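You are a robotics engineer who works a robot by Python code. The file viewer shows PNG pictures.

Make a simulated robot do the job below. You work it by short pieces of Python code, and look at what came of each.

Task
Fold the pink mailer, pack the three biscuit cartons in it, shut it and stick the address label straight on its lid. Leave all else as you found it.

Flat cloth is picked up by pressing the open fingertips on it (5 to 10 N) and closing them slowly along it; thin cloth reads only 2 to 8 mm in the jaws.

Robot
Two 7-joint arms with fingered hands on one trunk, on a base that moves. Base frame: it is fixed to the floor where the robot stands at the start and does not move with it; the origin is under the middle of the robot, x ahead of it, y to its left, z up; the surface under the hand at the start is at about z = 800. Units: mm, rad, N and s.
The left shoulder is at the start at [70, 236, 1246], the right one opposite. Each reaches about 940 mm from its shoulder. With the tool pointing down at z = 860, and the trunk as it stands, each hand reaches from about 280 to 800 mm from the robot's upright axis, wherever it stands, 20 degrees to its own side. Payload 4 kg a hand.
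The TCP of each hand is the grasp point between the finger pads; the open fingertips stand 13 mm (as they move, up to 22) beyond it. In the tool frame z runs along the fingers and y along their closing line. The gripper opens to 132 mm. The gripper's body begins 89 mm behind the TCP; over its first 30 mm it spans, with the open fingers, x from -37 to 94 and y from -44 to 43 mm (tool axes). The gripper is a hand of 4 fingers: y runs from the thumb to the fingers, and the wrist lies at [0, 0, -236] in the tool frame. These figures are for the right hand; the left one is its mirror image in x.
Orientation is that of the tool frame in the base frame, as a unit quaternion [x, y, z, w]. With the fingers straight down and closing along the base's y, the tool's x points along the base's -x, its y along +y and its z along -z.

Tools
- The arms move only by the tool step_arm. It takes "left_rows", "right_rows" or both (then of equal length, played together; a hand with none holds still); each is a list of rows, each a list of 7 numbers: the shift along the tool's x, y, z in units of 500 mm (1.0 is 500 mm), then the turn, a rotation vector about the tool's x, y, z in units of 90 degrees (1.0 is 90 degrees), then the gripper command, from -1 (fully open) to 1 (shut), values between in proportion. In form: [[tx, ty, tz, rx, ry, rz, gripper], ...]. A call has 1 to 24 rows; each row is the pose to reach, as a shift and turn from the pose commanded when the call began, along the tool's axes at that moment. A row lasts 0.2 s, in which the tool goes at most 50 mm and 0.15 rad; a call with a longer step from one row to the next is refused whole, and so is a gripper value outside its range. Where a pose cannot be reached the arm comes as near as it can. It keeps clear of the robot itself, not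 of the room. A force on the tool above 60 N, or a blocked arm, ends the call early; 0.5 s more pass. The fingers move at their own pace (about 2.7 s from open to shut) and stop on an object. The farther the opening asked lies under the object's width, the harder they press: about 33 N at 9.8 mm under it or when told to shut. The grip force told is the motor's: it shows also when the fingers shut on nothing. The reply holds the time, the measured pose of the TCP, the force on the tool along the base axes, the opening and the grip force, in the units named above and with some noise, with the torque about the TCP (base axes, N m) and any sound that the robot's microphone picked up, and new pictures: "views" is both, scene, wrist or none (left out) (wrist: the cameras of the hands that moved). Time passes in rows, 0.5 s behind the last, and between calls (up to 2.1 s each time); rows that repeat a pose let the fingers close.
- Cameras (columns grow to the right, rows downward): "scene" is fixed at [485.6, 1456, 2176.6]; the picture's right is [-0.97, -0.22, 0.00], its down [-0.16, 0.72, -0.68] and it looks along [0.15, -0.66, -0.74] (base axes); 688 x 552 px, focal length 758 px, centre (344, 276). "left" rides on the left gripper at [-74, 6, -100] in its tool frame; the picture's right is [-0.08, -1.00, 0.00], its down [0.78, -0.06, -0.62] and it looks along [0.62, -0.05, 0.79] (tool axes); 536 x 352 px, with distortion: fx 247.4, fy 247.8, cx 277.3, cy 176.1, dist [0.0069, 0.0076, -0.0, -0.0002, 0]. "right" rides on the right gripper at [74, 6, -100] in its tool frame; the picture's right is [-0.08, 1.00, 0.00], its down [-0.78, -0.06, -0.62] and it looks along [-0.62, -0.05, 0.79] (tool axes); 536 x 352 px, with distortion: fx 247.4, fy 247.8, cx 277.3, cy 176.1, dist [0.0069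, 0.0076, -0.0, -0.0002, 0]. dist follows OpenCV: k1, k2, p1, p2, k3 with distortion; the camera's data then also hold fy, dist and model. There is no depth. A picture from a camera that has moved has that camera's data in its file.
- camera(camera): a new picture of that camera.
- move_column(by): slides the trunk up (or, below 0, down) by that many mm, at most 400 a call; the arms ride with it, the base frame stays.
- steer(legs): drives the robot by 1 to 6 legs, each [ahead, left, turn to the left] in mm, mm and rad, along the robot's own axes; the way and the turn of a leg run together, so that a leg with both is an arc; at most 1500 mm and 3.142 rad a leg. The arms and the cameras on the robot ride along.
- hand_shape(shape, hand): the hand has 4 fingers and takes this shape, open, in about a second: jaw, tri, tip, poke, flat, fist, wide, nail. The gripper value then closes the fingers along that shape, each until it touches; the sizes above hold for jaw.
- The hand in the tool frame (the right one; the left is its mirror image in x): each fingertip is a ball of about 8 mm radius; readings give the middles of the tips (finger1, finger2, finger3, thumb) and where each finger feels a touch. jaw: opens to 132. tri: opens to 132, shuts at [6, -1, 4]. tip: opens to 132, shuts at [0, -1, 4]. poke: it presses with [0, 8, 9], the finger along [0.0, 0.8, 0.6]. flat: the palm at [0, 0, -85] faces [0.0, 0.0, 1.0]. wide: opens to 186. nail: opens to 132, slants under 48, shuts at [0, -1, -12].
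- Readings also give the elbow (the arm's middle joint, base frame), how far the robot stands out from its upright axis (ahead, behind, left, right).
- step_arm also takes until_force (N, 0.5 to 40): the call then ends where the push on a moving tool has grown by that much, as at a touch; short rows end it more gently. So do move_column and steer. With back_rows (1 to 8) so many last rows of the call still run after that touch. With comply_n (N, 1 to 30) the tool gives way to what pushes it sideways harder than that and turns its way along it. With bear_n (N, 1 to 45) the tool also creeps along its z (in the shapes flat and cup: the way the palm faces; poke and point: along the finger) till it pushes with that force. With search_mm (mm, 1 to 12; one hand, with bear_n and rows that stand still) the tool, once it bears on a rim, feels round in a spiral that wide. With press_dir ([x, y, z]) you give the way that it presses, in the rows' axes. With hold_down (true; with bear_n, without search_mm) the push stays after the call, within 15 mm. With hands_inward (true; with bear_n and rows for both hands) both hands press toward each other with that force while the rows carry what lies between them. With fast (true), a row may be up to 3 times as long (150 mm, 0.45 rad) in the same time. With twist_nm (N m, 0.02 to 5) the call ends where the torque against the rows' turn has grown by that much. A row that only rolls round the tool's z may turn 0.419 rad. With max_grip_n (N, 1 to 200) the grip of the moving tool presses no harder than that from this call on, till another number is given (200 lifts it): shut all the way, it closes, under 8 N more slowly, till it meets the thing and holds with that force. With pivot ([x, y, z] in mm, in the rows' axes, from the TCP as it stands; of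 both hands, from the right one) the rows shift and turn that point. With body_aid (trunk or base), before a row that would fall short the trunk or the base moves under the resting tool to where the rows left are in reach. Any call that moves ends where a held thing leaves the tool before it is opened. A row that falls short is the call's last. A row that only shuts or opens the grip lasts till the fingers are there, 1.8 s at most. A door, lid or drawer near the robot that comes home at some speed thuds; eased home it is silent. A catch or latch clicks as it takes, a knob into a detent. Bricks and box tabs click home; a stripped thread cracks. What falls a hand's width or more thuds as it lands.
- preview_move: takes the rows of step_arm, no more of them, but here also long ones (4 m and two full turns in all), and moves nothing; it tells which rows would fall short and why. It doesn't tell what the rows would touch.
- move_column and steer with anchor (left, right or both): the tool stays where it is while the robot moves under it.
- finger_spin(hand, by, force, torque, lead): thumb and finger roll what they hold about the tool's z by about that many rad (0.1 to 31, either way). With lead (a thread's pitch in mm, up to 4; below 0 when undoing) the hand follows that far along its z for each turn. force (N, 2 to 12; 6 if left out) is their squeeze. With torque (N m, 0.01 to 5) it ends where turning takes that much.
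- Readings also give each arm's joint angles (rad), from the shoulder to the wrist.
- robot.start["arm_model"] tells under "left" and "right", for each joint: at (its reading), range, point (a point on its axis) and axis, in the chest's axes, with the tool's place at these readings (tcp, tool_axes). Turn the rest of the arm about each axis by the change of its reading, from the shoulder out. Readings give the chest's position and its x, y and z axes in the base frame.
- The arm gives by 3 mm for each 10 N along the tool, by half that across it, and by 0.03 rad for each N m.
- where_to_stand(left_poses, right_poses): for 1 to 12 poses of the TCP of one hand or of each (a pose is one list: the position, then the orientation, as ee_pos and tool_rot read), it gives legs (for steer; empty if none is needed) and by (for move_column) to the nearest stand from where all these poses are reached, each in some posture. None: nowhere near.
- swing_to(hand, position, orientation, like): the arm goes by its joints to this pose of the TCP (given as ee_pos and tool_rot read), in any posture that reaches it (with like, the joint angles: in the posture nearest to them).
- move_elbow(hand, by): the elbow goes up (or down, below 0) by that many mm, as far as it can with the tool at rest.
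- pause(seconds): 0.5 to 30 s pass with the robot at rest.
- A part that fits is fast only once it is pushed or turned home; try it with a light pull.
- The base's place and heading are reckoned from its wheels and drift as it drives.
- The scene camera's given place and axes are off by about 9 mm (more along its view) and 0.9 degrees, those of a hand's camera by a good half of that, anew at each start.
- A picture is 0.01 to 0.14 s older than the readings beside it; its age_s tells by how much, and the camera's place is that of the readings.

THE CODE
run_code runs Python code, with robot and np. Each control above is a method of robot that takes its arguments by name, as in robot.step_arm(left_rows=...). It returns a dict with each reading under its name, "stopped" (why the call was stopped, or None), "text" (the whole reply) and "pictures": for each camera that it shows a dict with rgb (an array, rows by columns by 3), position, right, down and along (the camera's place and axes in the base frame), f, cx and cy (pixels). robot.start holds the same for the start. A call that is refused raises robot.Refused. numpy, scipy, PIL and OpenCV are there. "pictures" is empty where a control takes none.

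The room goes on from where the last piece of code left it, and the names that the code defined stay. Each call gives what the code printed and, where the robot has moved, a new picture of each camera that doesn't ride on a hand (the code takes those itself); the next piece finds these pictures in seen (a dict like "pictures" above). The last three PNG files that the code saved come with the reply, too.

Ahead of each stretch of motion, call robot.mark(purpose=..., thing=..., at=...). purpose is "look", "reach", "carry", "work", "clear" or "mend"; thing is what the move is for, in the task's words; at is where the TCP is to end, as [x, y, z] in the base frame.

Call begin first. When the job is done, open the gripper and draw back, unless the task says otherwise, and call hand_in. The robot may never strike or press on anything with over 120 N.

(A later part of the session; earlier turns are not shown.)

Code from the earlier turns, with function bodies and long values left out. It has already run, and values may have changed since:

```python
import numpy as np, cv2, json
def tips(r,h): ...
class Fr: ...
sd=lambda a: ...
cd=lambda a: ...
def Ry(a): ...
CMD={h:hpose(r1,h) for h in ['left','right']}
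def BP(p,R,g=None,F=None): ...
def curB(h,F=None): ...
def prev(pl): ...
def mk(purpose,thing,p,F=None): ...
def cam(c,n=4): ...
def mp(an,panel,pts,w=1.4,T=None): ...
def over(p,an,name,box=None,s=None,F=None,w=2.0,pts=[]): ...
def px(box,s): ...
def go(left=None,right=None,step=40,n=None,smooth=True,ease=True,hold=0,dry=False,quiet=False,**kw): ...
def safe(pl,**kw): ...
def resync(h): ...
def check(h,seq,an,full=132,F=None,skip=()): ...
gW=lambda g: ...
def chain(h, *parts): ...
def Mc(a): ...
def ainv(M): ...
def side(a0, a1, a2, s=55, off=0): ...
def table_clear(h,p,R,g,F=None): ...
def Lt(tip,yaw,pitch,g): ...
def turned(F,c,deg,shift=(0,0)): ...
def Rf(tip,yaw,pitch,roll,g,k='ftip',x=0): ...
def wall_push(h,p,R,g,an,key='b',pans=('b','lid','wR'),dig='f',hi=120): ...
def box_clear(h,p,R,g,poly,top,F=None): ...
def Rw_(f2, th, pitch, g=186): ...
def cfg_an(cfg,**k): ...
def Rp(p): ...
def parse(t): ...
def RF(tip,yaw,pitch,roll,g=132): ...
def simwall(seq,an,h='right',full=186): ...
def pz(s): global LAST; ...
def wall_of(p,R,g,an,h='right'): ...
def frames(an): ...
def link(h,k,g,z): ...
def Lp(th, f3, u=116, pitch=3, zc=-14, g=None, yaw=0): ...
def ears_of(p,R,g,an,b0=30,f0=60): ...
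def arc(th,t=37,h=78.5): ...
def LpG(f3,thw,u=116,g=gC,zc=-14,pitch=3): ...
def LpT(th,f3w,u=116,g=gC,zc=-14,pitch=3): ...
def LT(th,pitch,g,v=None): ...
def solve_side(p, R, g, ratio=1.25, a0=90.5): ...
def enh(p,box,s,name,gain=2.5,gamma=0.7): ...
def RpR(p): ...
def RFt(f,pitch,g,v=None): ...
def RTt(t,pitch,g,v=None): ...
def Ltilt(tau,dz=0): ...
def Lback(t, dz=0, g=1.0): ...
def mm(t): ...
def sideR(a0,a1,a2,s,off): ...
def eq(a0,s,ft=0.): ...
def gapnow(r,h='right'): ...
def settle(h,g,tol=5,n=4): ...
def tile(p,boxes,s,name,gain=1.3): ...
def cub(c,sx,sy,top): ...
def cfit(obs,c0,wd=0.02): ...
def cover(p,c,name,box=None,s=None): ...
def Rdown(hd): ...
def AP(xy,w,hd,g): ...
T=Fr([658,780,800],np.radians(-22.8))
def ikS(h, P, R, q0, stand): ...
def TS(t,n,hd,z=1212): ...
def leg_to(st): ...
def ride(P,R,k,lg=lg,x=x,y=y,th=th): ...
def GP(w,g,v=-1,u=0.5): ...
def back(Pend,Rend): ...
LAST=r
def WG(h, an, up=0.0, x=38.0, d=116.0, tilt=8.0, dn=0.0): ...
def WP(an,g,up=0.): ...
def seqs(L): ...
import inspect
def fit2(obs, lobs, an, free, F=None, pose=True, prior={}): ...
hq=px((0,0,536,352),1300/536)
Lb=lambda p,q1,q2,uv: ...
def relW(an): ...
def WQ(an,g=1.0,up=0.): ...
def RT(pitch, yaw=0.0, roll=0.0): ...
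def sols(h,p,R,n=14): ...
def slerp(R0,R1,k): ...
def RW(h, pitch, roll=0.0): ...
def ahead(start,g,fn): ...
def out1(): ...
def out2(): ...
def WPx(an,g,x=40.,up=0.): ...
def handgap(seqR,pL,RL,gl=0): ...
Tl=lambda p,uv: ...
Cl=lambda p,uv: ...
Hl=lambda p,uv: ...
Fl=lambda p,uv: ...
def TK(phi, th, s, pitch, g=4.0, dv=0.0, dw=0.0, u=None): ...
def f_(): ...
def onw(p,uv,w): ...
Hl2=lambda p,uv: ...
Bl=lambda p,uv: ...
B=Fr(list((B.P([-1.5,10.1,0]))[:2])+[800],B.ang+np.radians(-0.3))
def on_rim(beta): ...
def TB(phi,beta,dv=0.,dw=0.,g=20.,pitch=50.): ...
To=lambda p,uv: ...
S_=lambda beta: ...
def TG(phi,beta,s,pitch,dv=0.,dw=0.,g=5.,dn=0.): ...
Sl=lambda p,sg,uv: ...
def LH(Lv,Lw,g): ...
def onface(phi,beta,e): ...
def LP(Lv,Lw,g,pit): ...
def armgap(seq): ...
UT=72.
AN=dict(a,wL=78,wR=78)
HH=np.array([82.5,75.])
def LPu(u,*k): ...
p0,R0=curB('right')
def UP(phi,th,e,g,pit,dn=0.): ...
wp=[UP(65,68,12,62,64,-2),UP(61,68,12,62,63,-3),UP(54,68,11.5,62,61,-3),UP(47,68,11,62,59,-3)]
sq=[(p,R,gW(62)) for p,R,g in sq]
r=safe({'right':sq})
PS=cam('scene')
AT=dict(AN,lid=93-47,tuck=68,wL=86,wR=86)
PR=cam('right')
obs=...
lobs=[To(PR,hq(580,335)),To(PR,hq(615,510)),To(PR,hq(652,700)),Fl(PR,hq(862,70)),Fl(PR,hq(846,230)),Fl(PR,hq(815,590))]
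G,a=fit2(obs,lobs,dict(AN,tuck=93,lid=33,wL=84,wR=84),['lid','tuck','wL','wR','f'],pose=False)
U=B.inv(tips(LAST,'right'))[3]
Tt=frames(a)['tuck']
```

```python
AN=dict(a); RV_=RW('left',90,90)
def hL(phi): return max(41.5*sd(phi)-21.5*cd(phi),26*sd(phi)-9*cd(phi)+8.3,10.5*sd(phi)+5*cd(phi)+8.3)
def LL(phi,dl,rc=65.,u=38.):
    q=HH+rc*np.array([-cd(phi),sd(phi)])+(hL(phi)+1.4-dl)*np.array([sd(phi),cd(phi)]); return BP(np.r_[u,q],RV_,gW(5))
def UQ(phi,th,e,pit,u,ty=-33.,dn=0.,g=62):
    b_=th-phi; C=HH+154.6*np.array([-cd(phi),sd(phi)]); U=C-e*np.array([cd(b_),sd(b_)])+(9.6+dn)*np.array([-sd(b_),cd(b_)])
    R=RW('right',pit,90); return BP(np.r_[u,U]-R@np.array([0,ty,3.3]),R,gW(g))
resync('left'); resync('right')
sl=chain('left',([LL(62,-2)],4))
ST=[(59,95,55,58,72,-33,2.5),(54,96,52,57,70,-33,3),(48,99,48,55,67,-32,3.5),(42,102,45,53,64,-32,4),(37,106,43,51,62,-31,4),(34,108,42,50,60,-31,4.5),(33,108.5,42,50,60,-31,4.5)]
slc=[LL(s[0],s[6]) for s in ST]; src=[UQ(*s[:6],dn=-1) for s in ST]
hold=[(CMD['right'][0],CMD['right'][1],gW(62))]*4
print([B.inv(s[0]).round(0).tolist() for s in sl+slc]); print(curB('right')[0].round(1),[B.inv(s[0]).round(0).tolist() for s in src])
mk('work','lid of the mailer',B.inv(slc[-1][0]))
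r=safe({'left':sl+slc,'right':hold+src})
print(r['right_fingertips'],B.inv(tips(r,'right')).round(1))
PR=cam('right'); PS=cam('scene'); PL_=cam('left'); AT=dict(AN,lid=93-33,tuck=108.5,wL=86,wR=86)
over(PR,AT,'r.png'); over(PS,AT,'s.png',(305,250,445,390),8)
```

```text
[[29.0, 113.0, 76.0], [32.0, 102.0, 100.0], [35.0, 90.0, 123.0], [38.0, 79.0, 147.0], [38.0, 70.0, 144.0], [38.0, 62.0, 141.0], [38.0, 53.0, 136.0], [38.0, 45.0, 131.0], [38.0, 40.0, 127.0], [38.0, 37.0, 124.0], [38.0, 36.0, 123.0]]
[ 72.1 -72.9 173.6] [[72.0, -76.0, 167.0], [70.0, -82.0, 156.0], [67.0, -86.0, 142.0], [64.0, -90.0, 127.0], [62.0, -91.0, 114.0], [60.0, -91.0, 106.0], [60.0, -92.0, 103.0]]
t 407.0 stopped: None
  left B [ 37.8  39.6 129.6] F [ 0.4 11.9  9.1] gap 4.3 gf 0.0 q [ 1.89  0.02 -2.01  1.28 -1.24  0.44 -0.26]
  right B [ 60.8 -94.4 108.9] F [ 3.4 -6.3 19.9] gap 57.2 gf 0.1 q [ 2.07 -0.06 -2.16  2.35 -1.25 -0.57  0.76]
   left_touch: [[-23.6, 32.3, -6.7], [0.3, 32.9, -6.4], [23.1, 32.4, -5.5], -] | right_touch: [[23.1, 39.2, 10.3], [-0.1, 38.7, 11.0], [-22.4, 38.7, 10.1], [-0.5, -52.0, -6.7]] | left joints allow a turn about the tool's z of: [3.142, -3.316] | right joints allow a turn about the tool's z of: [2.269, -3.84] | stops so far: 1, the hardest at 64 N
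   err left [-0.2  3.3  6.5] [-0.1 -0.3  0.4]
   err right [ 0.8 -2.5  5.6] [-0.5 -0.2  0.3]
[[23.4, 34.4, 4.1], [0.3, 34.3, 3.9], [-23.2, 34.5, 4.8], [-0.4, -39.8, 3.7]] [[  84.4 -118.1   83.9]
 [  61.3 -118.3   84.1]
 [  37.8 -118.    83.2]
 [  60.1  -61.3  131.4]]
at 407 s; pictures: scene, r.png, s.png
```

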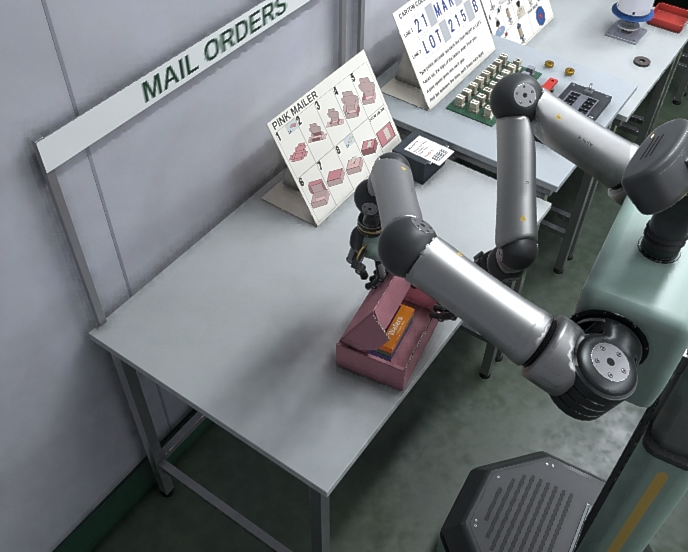

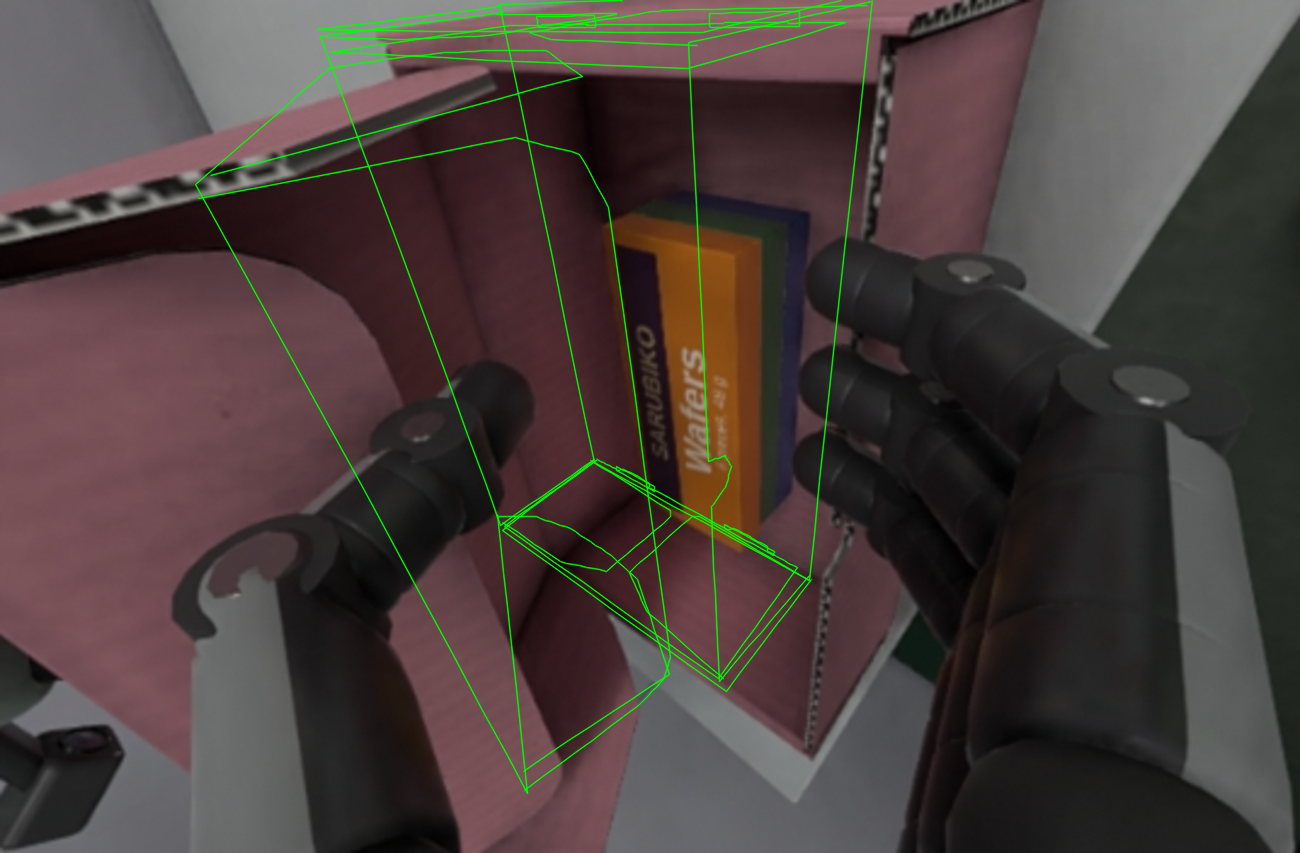

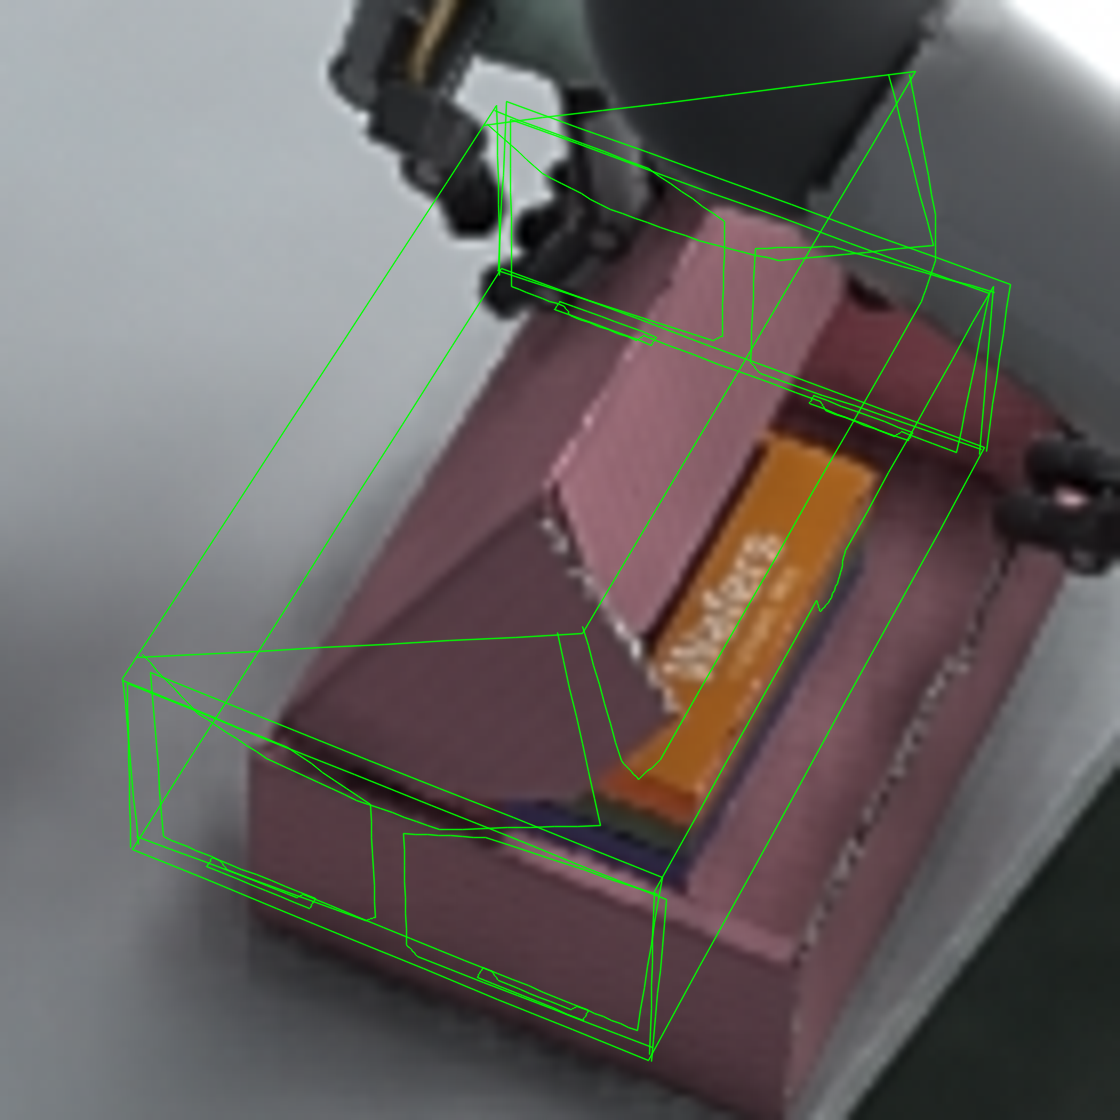

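```python
enh(PS,(325,300,425,400),11,'s.png',1.6,0.85); enh(PR,(130,0,290,70),8,'r2.png',2.0,0.85); enh(PR,(190,220,350,352),8,'r.png',2.2,0.85)
obs=[(PR,'f',(120,-152.8),hq(888,40)),(PR,'f',(-120,-152.8),hq(810,752))]
lobs=[Fl(PR,hq(880,130)),Fl(PR,hq(870,230)),Fl(PR,hq(820,660)),(PR,'base',(-100,-80.6,0),(100,-80.6,0),hq(1030,10)),(PR,'base',(-100,-80.6,0),(100,-80.6,0),hq(985,245)),(PR,'base',(115.5,-50,77),(115.5,50,77),hq(870,84)),(PR,'base',(115.5,-50,77),(115.5,50,77),hq(590,76))]
G,a=fit2(obs,lobs,dict(AN),['f'])
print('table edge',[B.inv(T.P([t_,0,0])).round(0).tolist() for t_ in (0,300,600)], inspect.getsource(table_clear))
```

```text
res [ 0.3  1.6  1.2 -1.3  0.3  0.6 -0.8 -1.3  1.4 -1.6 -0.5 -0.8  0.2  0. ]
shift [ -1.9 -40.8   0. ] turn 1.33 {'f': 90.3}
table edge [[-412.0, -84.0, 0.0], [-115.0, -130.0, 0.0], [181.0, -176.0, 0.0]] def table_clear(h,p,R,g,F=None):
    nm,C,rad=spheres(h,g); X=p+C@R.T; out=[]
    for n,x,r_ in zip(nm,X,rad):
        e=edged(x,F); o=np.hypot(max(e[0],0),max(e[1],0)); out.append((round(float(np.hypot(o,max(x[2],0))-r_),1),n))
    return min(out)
at 407 s; pictures: s.png, r2.png, r.png
```

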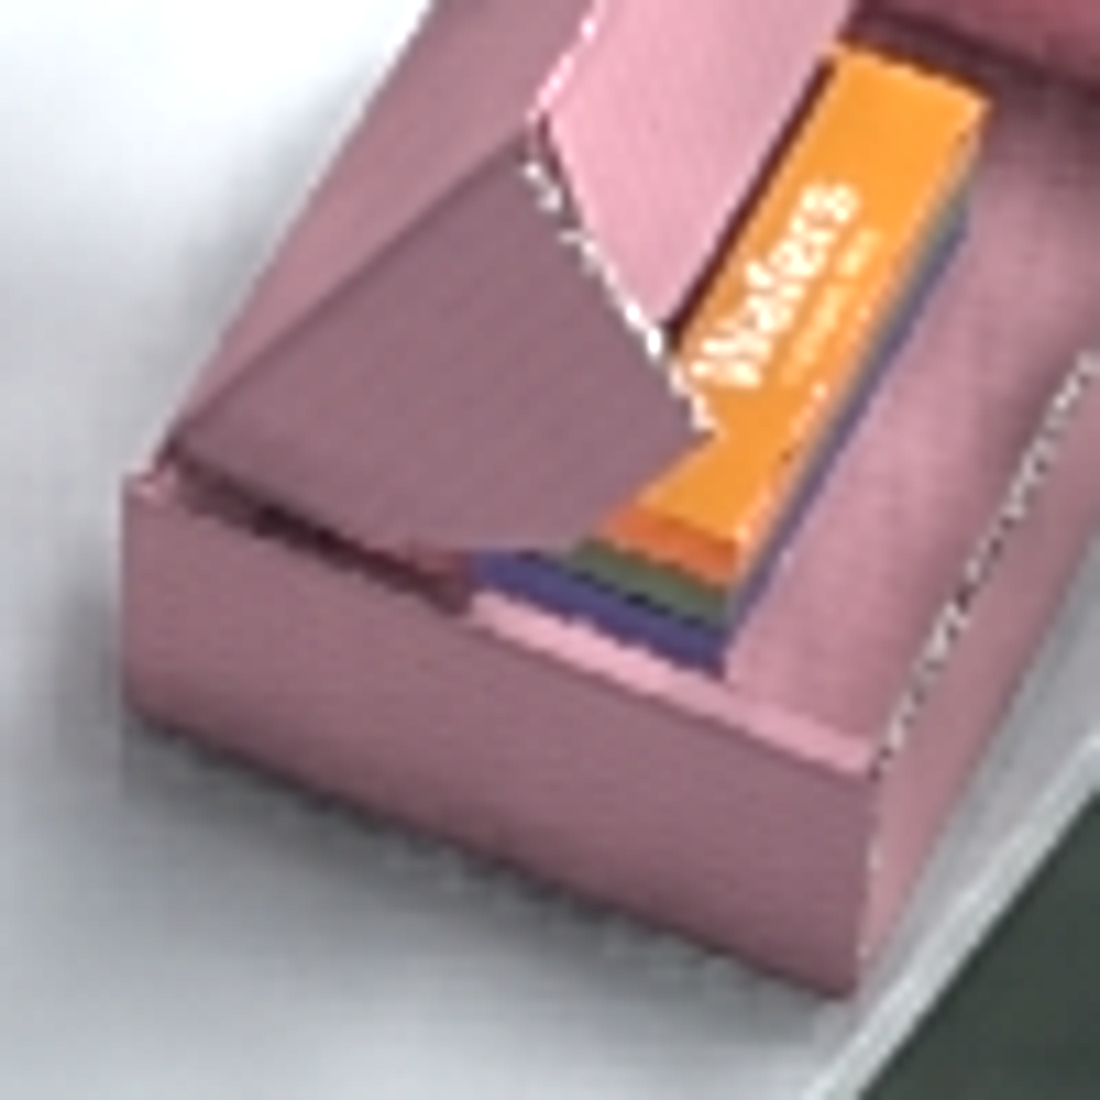

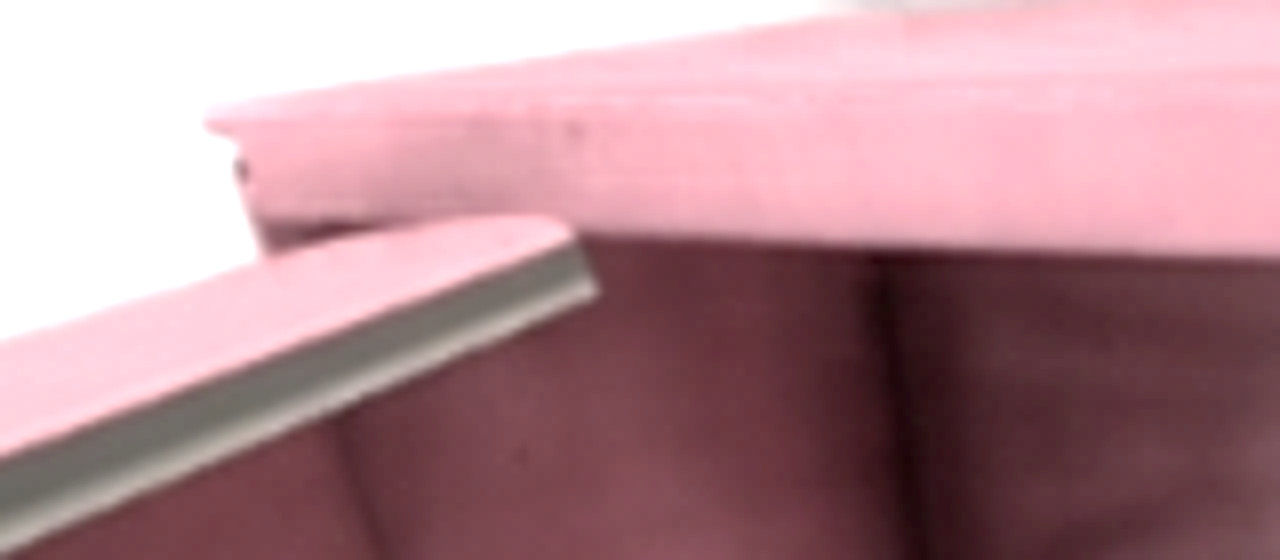

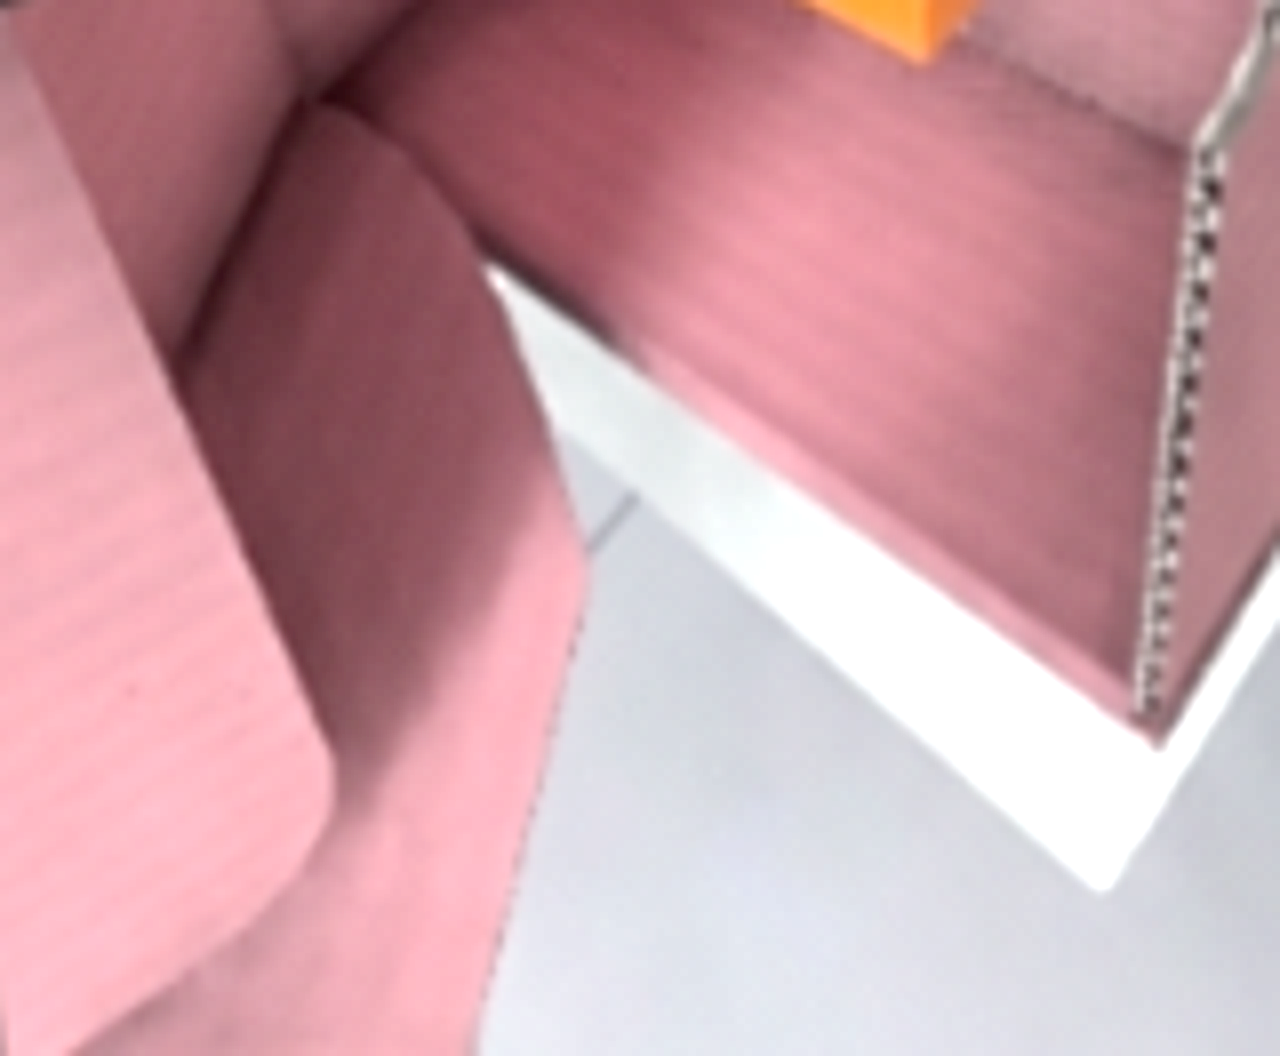

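```python
B=G; HB=np.degrees(B.ang); AN=dict(AN,f=90.3,lid=33,tuck=60,wL=79,wR=84); resync('left'); resync('right')
pL,RL=curB('left'); pR,RR=curB('right'); print(pL.round(1),pR.round(1))
RLt=RW('left',90,90)@Ry(20); RRt=RW('right',62,90)@Ry(-20); print(RLt[:,2].round(2),RRt[:,2].round(2))
FL=np.array([23,10.5,5.]); FR=np.array([-23,36,5.])
def WPt(phi,x=42.,d=105.): return HH+d*np.array([-cd(phi),sd(phi)])-x*np.array([sd(phi),cd(phi)])
def SL(uu,vw): return BP(np.r_[-uu,vw]-RLt@FL,RLt,gW(5))
def SR(uu,vw): return BP(np.r_[uu,vw]-RRt@FR,RRt,gW(56))
P=WPt(60); print(P)
sl=chain('left',([BP(pL+[0,14,12],RL,gW(5))],2),([BP([-60,104,142],RL,gW(5)),BP([-160,80,146],slerp(RL,RLt,.7),gW(5)),SL(152,P+[22,0]),SL(146,P)],11))
sr=[(CMD['right'][0],CMD['right'][1],gW(62))]+chain('right',([BP(pR+[0,-5,12],RR,gW(62))],2),([BP(pR+[14,-42,16],RW('right',54,90),gW(62)),BP([150,-92,130],slerp(RR,RRt,.6),gW(56)),SR(160,P+[-40,0]),SR(146,P)],10))
print(check('left',sl[1:],AN,186)[:3]); print(check('right',sr[4:],AN,186)[:5])
print([B.inv(s[0]).round(0).tolist() for s in sr])
t=prev({'left':sl,'right':sr})
```

```text
[ 41.7  75.9 123. ] [ 60.6 -52.7 103.4]
[ 0.34  0.   -0.94] [-0.34  0.44 -0.83]
[ -6.37306696 144.9326674 ]
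[(0, 3.7, 'lid', 'f3pip'), (7, 8.5, 'lid', 'f3dip'), (6, 10.8, 'lid', 'f2dip')]
[(0, 7.8, 'tuck', 'thpip'), (1, 11.5, 'tuck', 'thpip'), (2, 19.5, 'wR', 'thtip'), (8, 20.2, 'wR', 'f3tip'), (7, 28.0, 'wR', 'f3tip')]
[[61.0, -53.0, 103.0], [61.0, -55.0, 109.0], [61.0, -58.0, 115.0], [68.0, -83.0, 117.0], [82.0, -97.0, 121.0], [107.0, -98.0, 124.0], [133.0, -95.0, 127.0], [157.0, -89.0, 133.0], [172.0, -70.0, 142.0], [181.0, -48.0, 152.0], [184.0, -23.0, 158.0], [179.0, 3.0, 159.0], [169.0, 27.0, 159.0]]
PREVIEW right hand would fall short: row 6, 7, 8, 9, 10 (row 6: joint 4, 5 at its end (1 is at the shoulder); short by 24.0 mm and 0.07 rad; another posture of the arm reaches the last pose; with body_aid the robot looks for a place from which the rows are in reach)
left fingertips at the last pose, as now bent (base frame): [[638.0, 557.0, 929.0], [634.0, 536.0, 938.0], [629.0, 515.0, 945.0], [654.0, 532.0, 939.0]]
right fingertips at the last pose, as now bent (base frame): [[562.0, 186.0, 933.0], [563.0, 208.0, 940.0], [564.0, 230.0, 947.0], [627.0, 194.0, 974.0]]
at 407 s; pictures: scene
```

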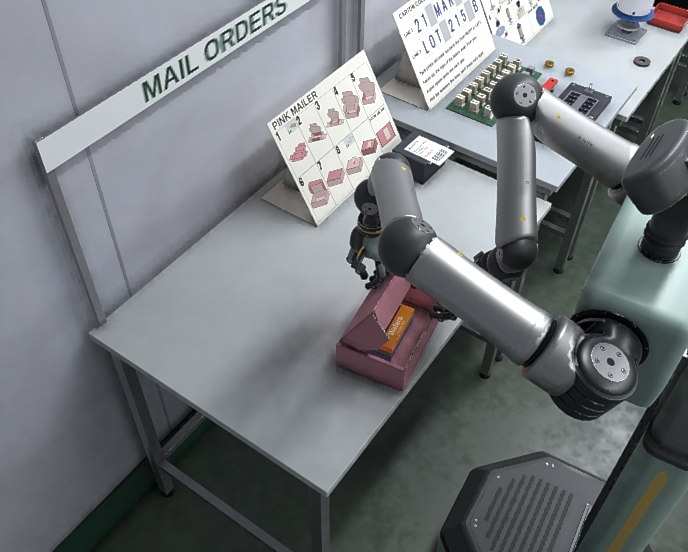

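```python
RRt=RW('right',78,90)@Ry(-20)
sr=[(CMD['right'][0],CMD['right'][1],gW(62))]+chain('right',([BP(pR+[0,-5,12],RR,gW(62))],2),([BP(pR+[10,-40,14],RW('right',56,90),gW(62)),BP([112,-102,118],RW('right',69,90),gW(58)),BP([160,-78,128],RW('right',80,90)@Ry(-5),gW(56)),SR(160,P+[-40,0]),SR(146,P)],11))
sl=chain('left',([BP(pL+[0,16,12],RL,gW(5))],2),([BP([-60,108,142],RL,gW(5)),BP([-165,84,146],slerp(RL,RLt,.7),gW(5)),SL(154,P+[22,0]),SL(146,P)],12))
print(check('left',sl[1:],AN,186)[:3]); print(check('right',sr[3:],AN,186)[:5])
t=prev({'left':sl,'right':sr})
```

```text
[(0, 5.4, 'lid', 'f3pip'), (7, 12.6, 'lid', 'f3pip'), (1, 13.1, 'lid', 'f3pip')]
[(0, 6.9, 'tuck', 'thpip'), (1, 9.8, 'tuck', 'thpip'), (2, 12.0, 'tuck', 'thpip'), (3, 14.7, 'tuck', 'thprox'), (4, 16.4, 'wR', 'thmid')]
PREVIEW every row is in reach
left fingertips at the last pose, as now bent (base frame): [[638.0, 557.0, 929.0], [634.0, 536.0, 938.0], [629.0, 515.0, 945.0], [654.0, 532.0, 939.0]]
right fingertips at the last pose, as now bent (base frame): [[558.0, 187.0, 931.0], [561.0, 208.0, 939.0], [564.0, 230.0, 946.0], [632.0, 193.0, 954.0]]
at 407 s; pictures: scene
```

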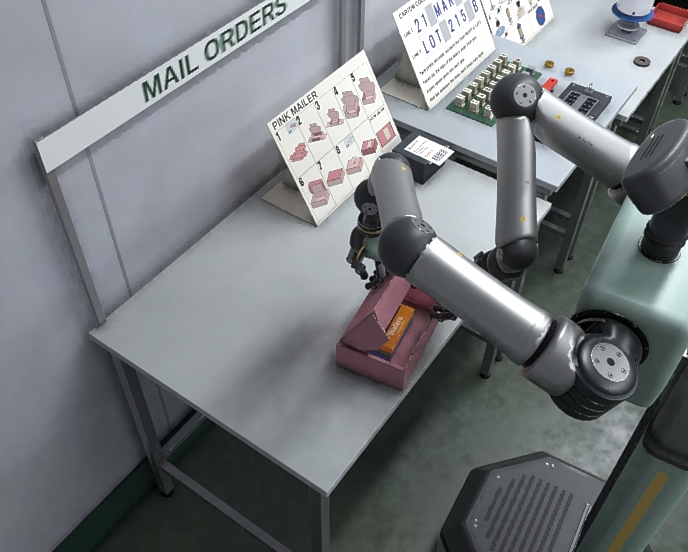

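```python
a1=chain('left',([BP(pL+[0,7,8],RL,gW(5))],2))
sl=a1+[a1[-1]]*3+ahead({'left':a1[-1]},gW(5),lambda:chain('left',([BP([10,104,140],RL,gW(5)),BP([-70,112,142],RL,gW(5)),BP([-168,86,146],slerp(RL,RLt,.7),gW(5)),SL(156,P+[22,0]),SL(148,P)],11)))
sr=[(CMD['right'][0],CMD['right'][1],gW(62))]+chain('right',([BP(pR+[0,-5,12],RR,gW(62))],2),([BP(pR+[10,-40,14],RW('right',56,90),gW(62))],2),([BP([112,-102,118],RW('right',69,90),gW(58)),BP([162,-78,128],RW('right',80,90)@Ry(-5),gW(56)),SR(162,P+[-40,0]),SR(148,P)],11))
mk('mend','lid wings of the mailer',B.inv(sr[-1][0]))
r=safe({'left':sl,'right':sr})
PR=cam('right'); PS=cam('scene'); PL_=cam('left')
over(PR,AN,'r.png'); over(PL_,AN,'l.png')
```

```text
t 411.3 stopped: None
  left B [-171.4    4.5  142.3] F [ 0.2  0.5 -0.2] gap 4.7 gf 0.1 q [ 1.97  0.97 -2.01  2.   -1.06  0.32 -0.42]
  right B [172.4  30.1 148.6] F [-0.6  0.2  0.4] gap 56.1 gf 0.0 q [ 2.08  0.77 -2.17  1.97 -0.81  0.21 -0.46]
   left joints allow a turn about the tool's z of: [2.618, -3.491] | right joints allow a turn about the tool's z of: [3.491, -2.618] | stops so far: 1, the hardest at 64 N
   err left [-0.1  0.4  0.5] [-0.  -0.1  0.1]
   err right [ 1.   0.6 -0.7] [ 0.  -0.3  0.2]
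at 411 s; pictures: scene, r.png, l.png
```

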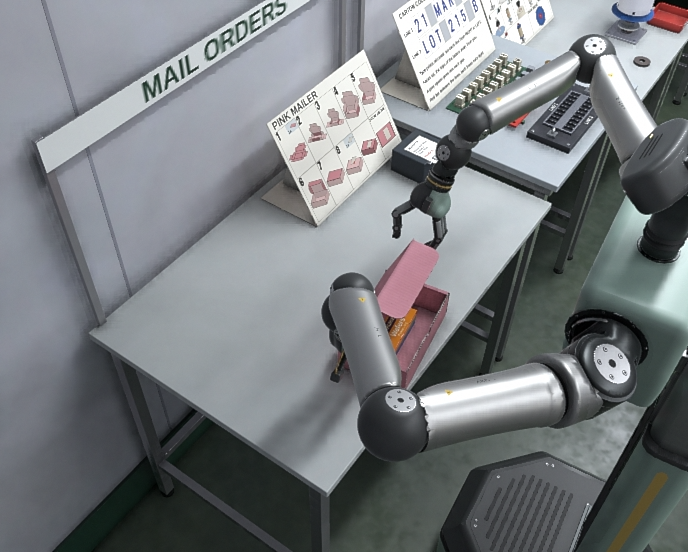

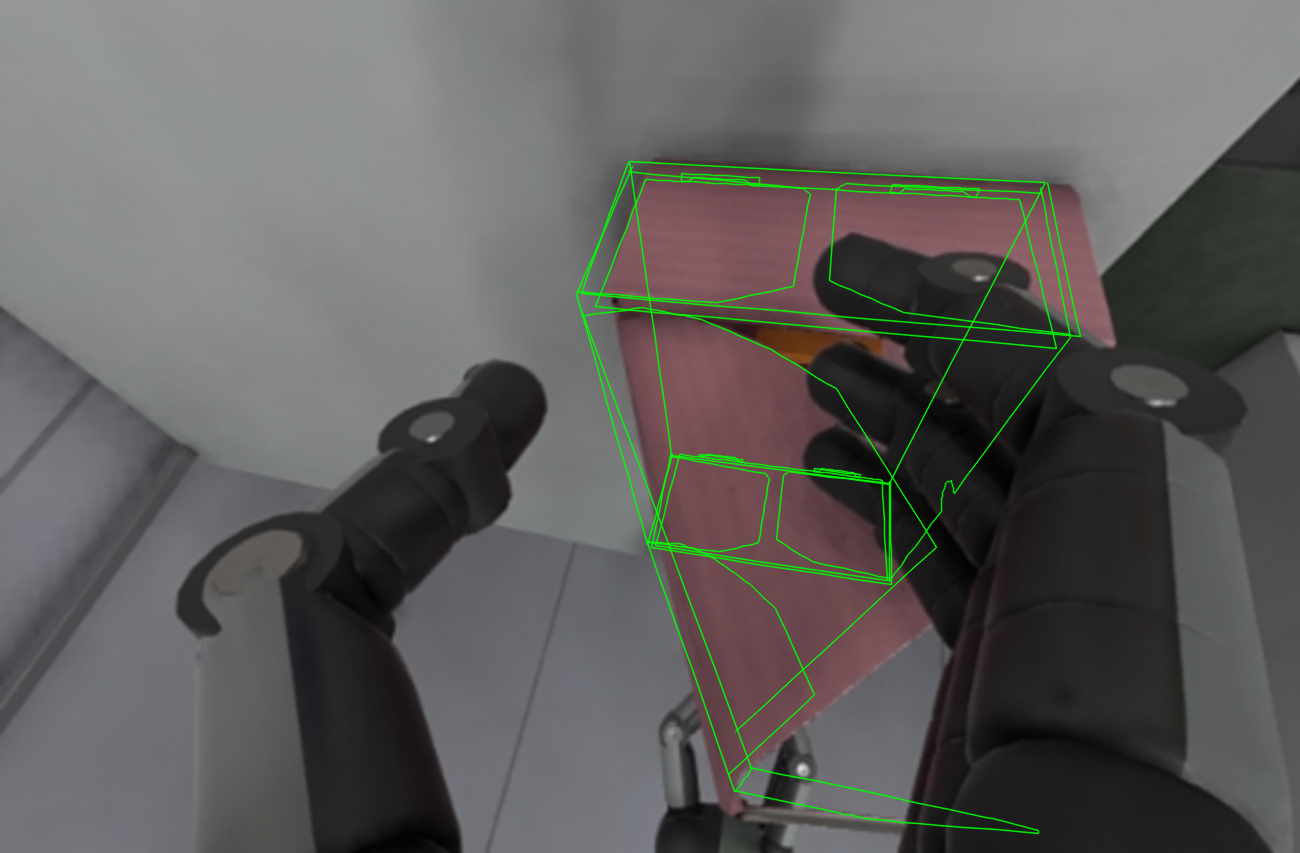

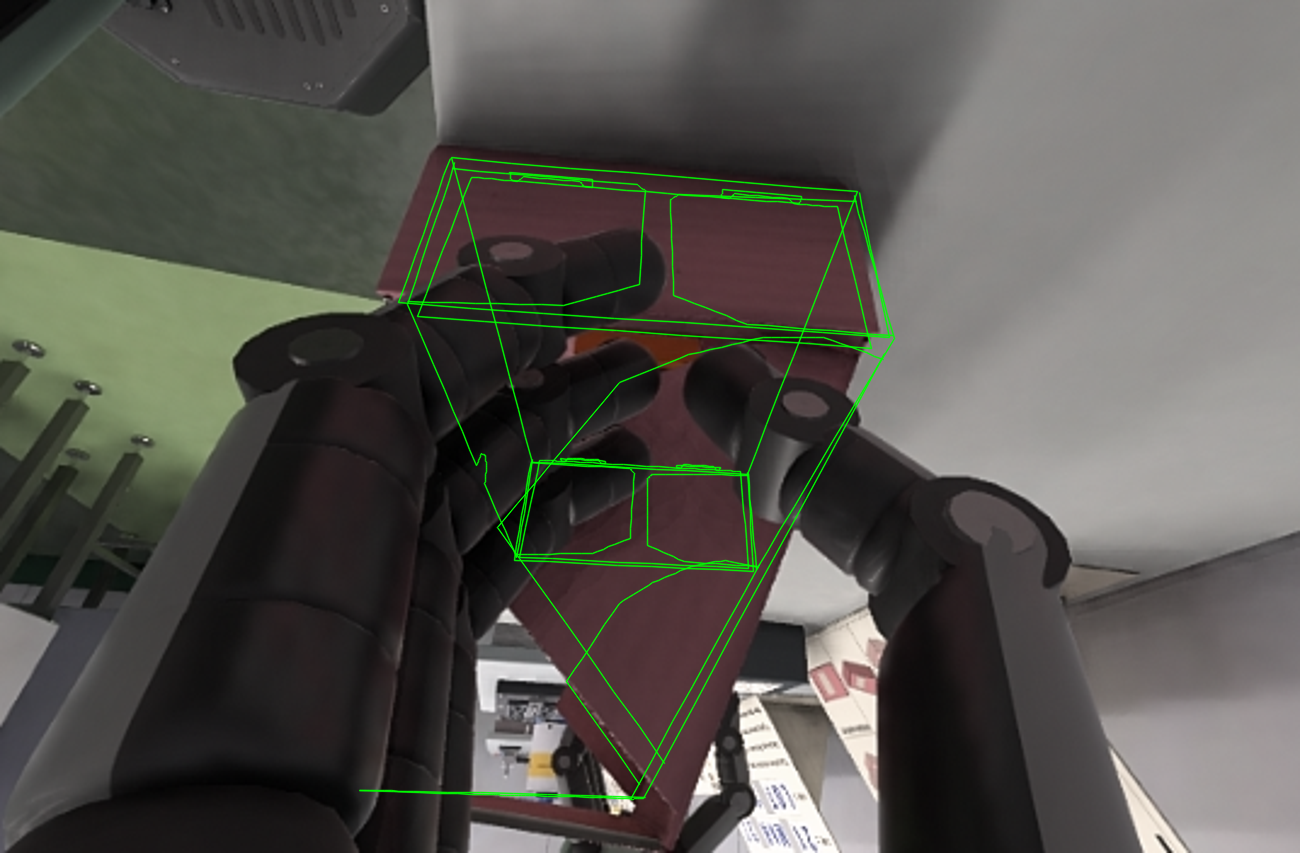

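```python
enh(PR,(230,40,480,150),5,'r.png',1.5,0.9); enh(PL_,(140,40,390,160),5,'l.png',2.2,0.8)
```

```text
at 411 s; pictures: r.png, l.png
```

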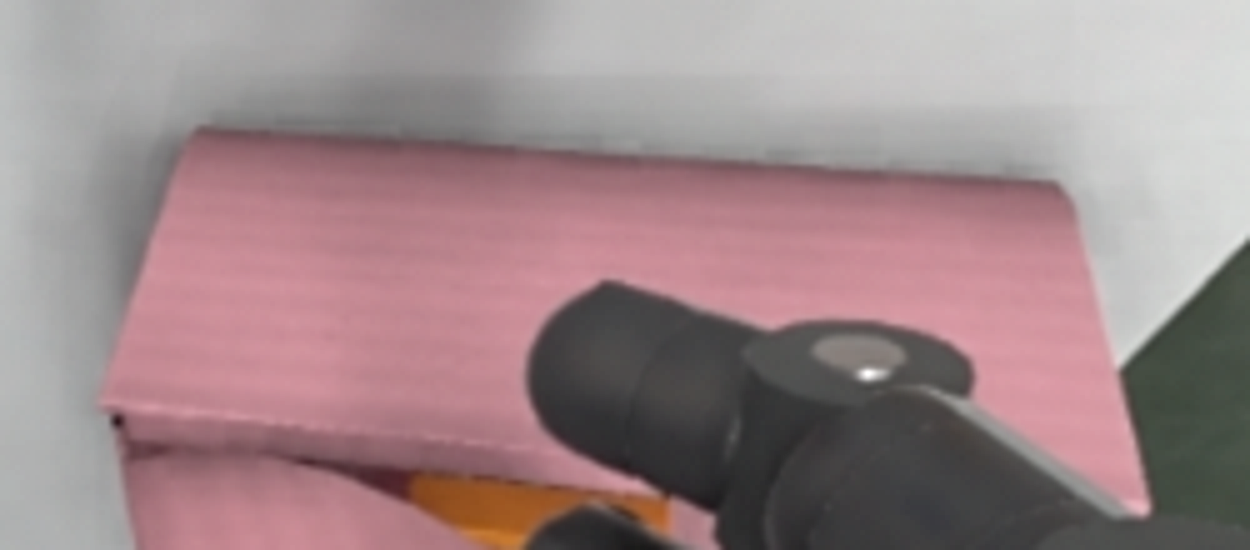

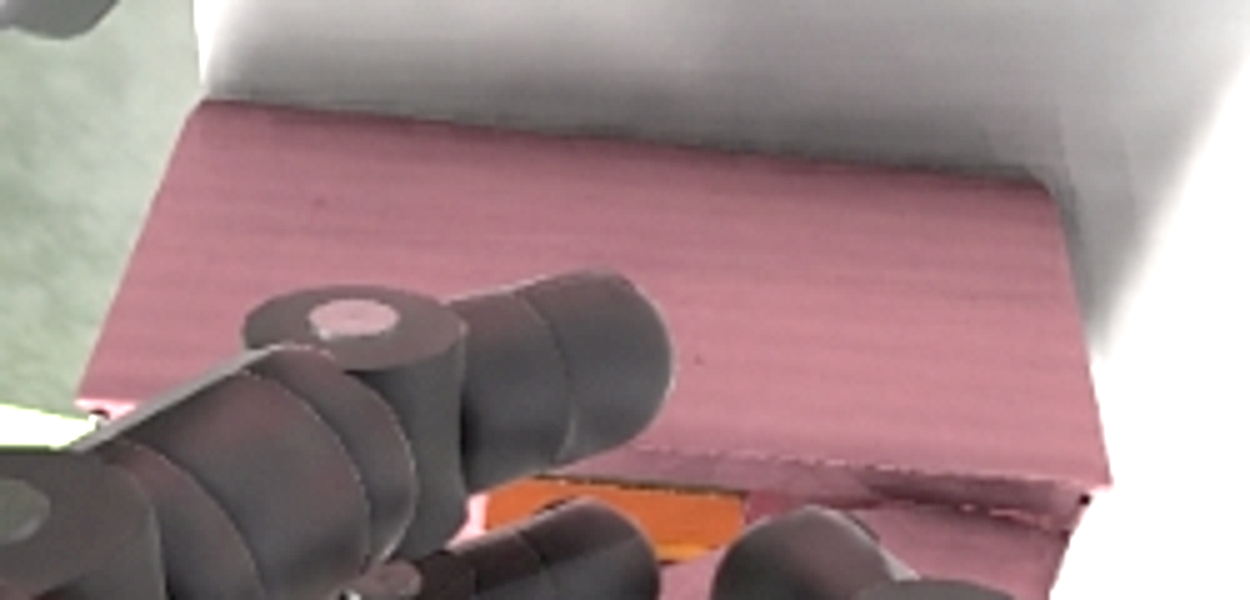

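```python
qr=px((230,40,480,150),5); ql=px((140,40,390,160),5)
obs=[(PR,'base',(124,79,1),qr(195,128)),(PR,'base',(124,-79,1),qr(1068,185)),(PR,'base',(125.5,80,77),qr(100,405)),
     (PL_,'base',(-124,-79,1),ql(198,100)),(PL_,'base',(-124,79,1),ql(1048,185)),(PL_,'base',(-125.5,-80,77),ql(76,402)),(PL_,'base',(-125.5,80,77),ql(1113,485)),
     (PR,'lid',(113,307.4,0),hq(728,812)),(PL_,'lid',(-113,307.4,0),hq(672,848))]
lobs=[(PR,'wR',(112,299),(177,278),hq(760,765)),(PR,'wR',(112,299),(177,278),hq(930,628)),(PL_,'wL',(-112,299),(-177,278),hq(668,812)),(PL_,'wL',(-112,299),(-177,278),hq(512,610))]
G,a=fit2(obs,lobs,dict(AN,b=90,lid=28),['lid','wL','wR','b'],prior={'b':.5})
print('phi',180-a['b']-a['lid'],'hinge',mp(a,'lid',[(0,152.8)])[0].round(1))
over(PR,a,'r.png',F=G); over(PL_,a,'l.png',F=G)
for h,k in (('left',2),('right',2)): print(h,G.inv(tips(LAST,h)).round(1).tolist())
```

```text
res [-0.1 -0.9 -1.9 -1.5 -0.8 -1.8 -0.2 -0.4 -1.4 -0.7 -1.2 -1.3 -0.6 -0.7
  2.9  1.4 -0.4  1.9  3.5 -0.4 -3.9  0.1 -0.1  0.1 -0.   1.5]
shift [-1.2 -7.4  0. ] turn -0.97 {'lid': 19.7, 'wL': 68.1, 'wR': 75.3, 'b': 93.0}
phi 67.30773839641928 hinge [ 0.  75.3 74.9]
left [[-189.5, -2.8, 129.9], [-167.9, -0.8, 137.1], [-147.3, -1.7, 145.7], [-169.2, 21.1, 138.6]]
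right [[193.8, 8.2, 128.3], [172.1, 6.5, 136.1], [150.0, 2.9, 143.6], [171.7, 78.9, 154.1]]
at 411 s; pictures: r.png, l.png
```

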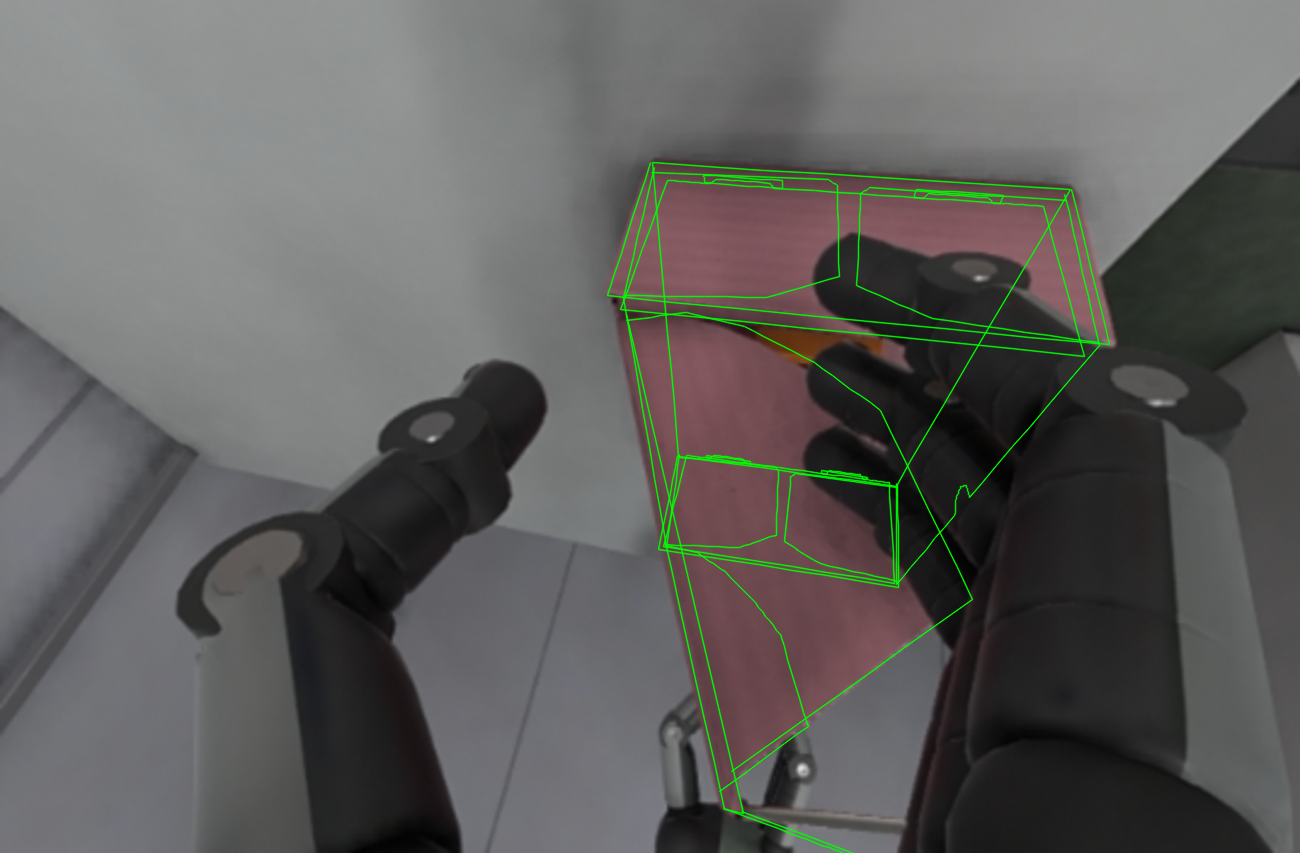

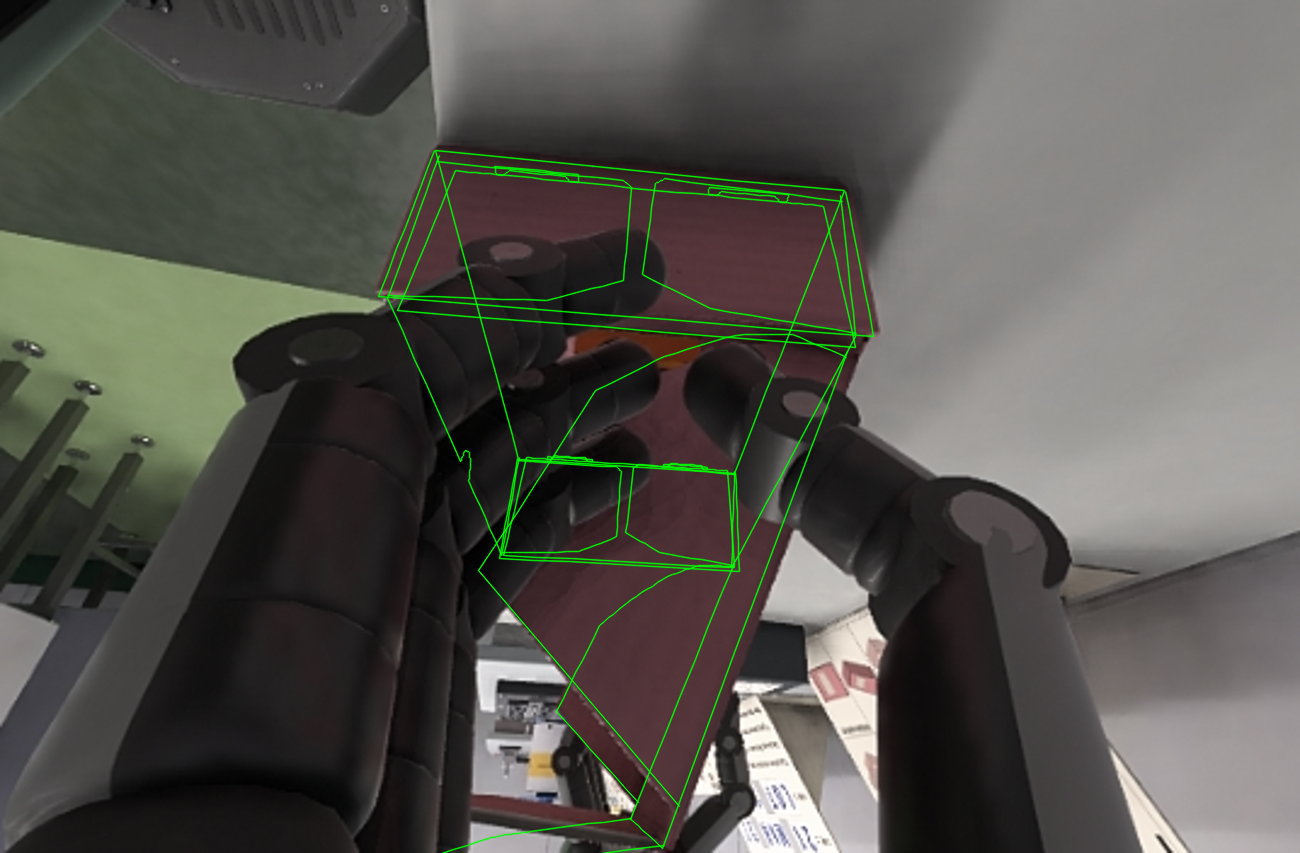

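```python
B=G; HB=np.degrees(B.ang); AN=dict(a,tuck=60); HH=np.array([76.5,75.])
FR=np.array([-23,35,5.])
P=WPt(66)
ST=[(138,66,0),(126,66,0),(117,66,0),(116.5,63,2),(116.5,58,8),(116.5,52,17),(116.5,46,27),(116.5,41,37),(116.5,37,44),(116.5,35,47)]
sl=[SL(uu,WPt(ph)+[dv,0]) for uu,ph,dv in ST]; sr=[SR(uu,WPt(ph)+[dv,0]) for uu,ph,dv in ST]
mk('work','lid wings of the mailer',B.inv(sr[-1][0]))
r=safe({'left':sl,'right':sr})
PR=cam('right'); PS=cam('scene'); PL_=cam('left')
G=Fr(list(B.P([0,47,0])[:2])+[800],B.ang); AT=dict(AN,lid=180-AN['b']-35,wL=92,wR=92)
over(PR,AT,'r.png',F=G); over(PL_,AT,'l.png',F=G)
```

```text
t 413.8 stopped: None
  left B [-141.1   24.2   97.3] F [-1.8  0.5  0.5] gap 4.8 gf 0.1 q [ 1.87  0.86 -2.03  1.92 -0.97  0.26 -0.43]
  right B [140.4  48.5 104.2] F [ 1.4 -0.8  0.1] gap 56.2 gf 0.1 q [ 1.97  0.68 -2.18  1.92 -0.73  0.13 -0.42]
   left_touch: [-, -, [29.8, 9.3, 11.0], -] | right_touch: [-, -, [-29.1, 36.2, 11.6], -] | left joints allow a turn about the tool's z of: [2.618, -3.491] | right joints allow a turn about the tool's z of: [3.491, -2.618] | stops so far: 1, the hardest at 64 N
   err left [-1.2  0.3 -0.4] [-0.1 -0.1 -0.1]
   err right [ 0.6  0.2 -0.8] [-0.3  0.2  0.2]
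at 414 s; pictures: scene, r.png, l.png
```

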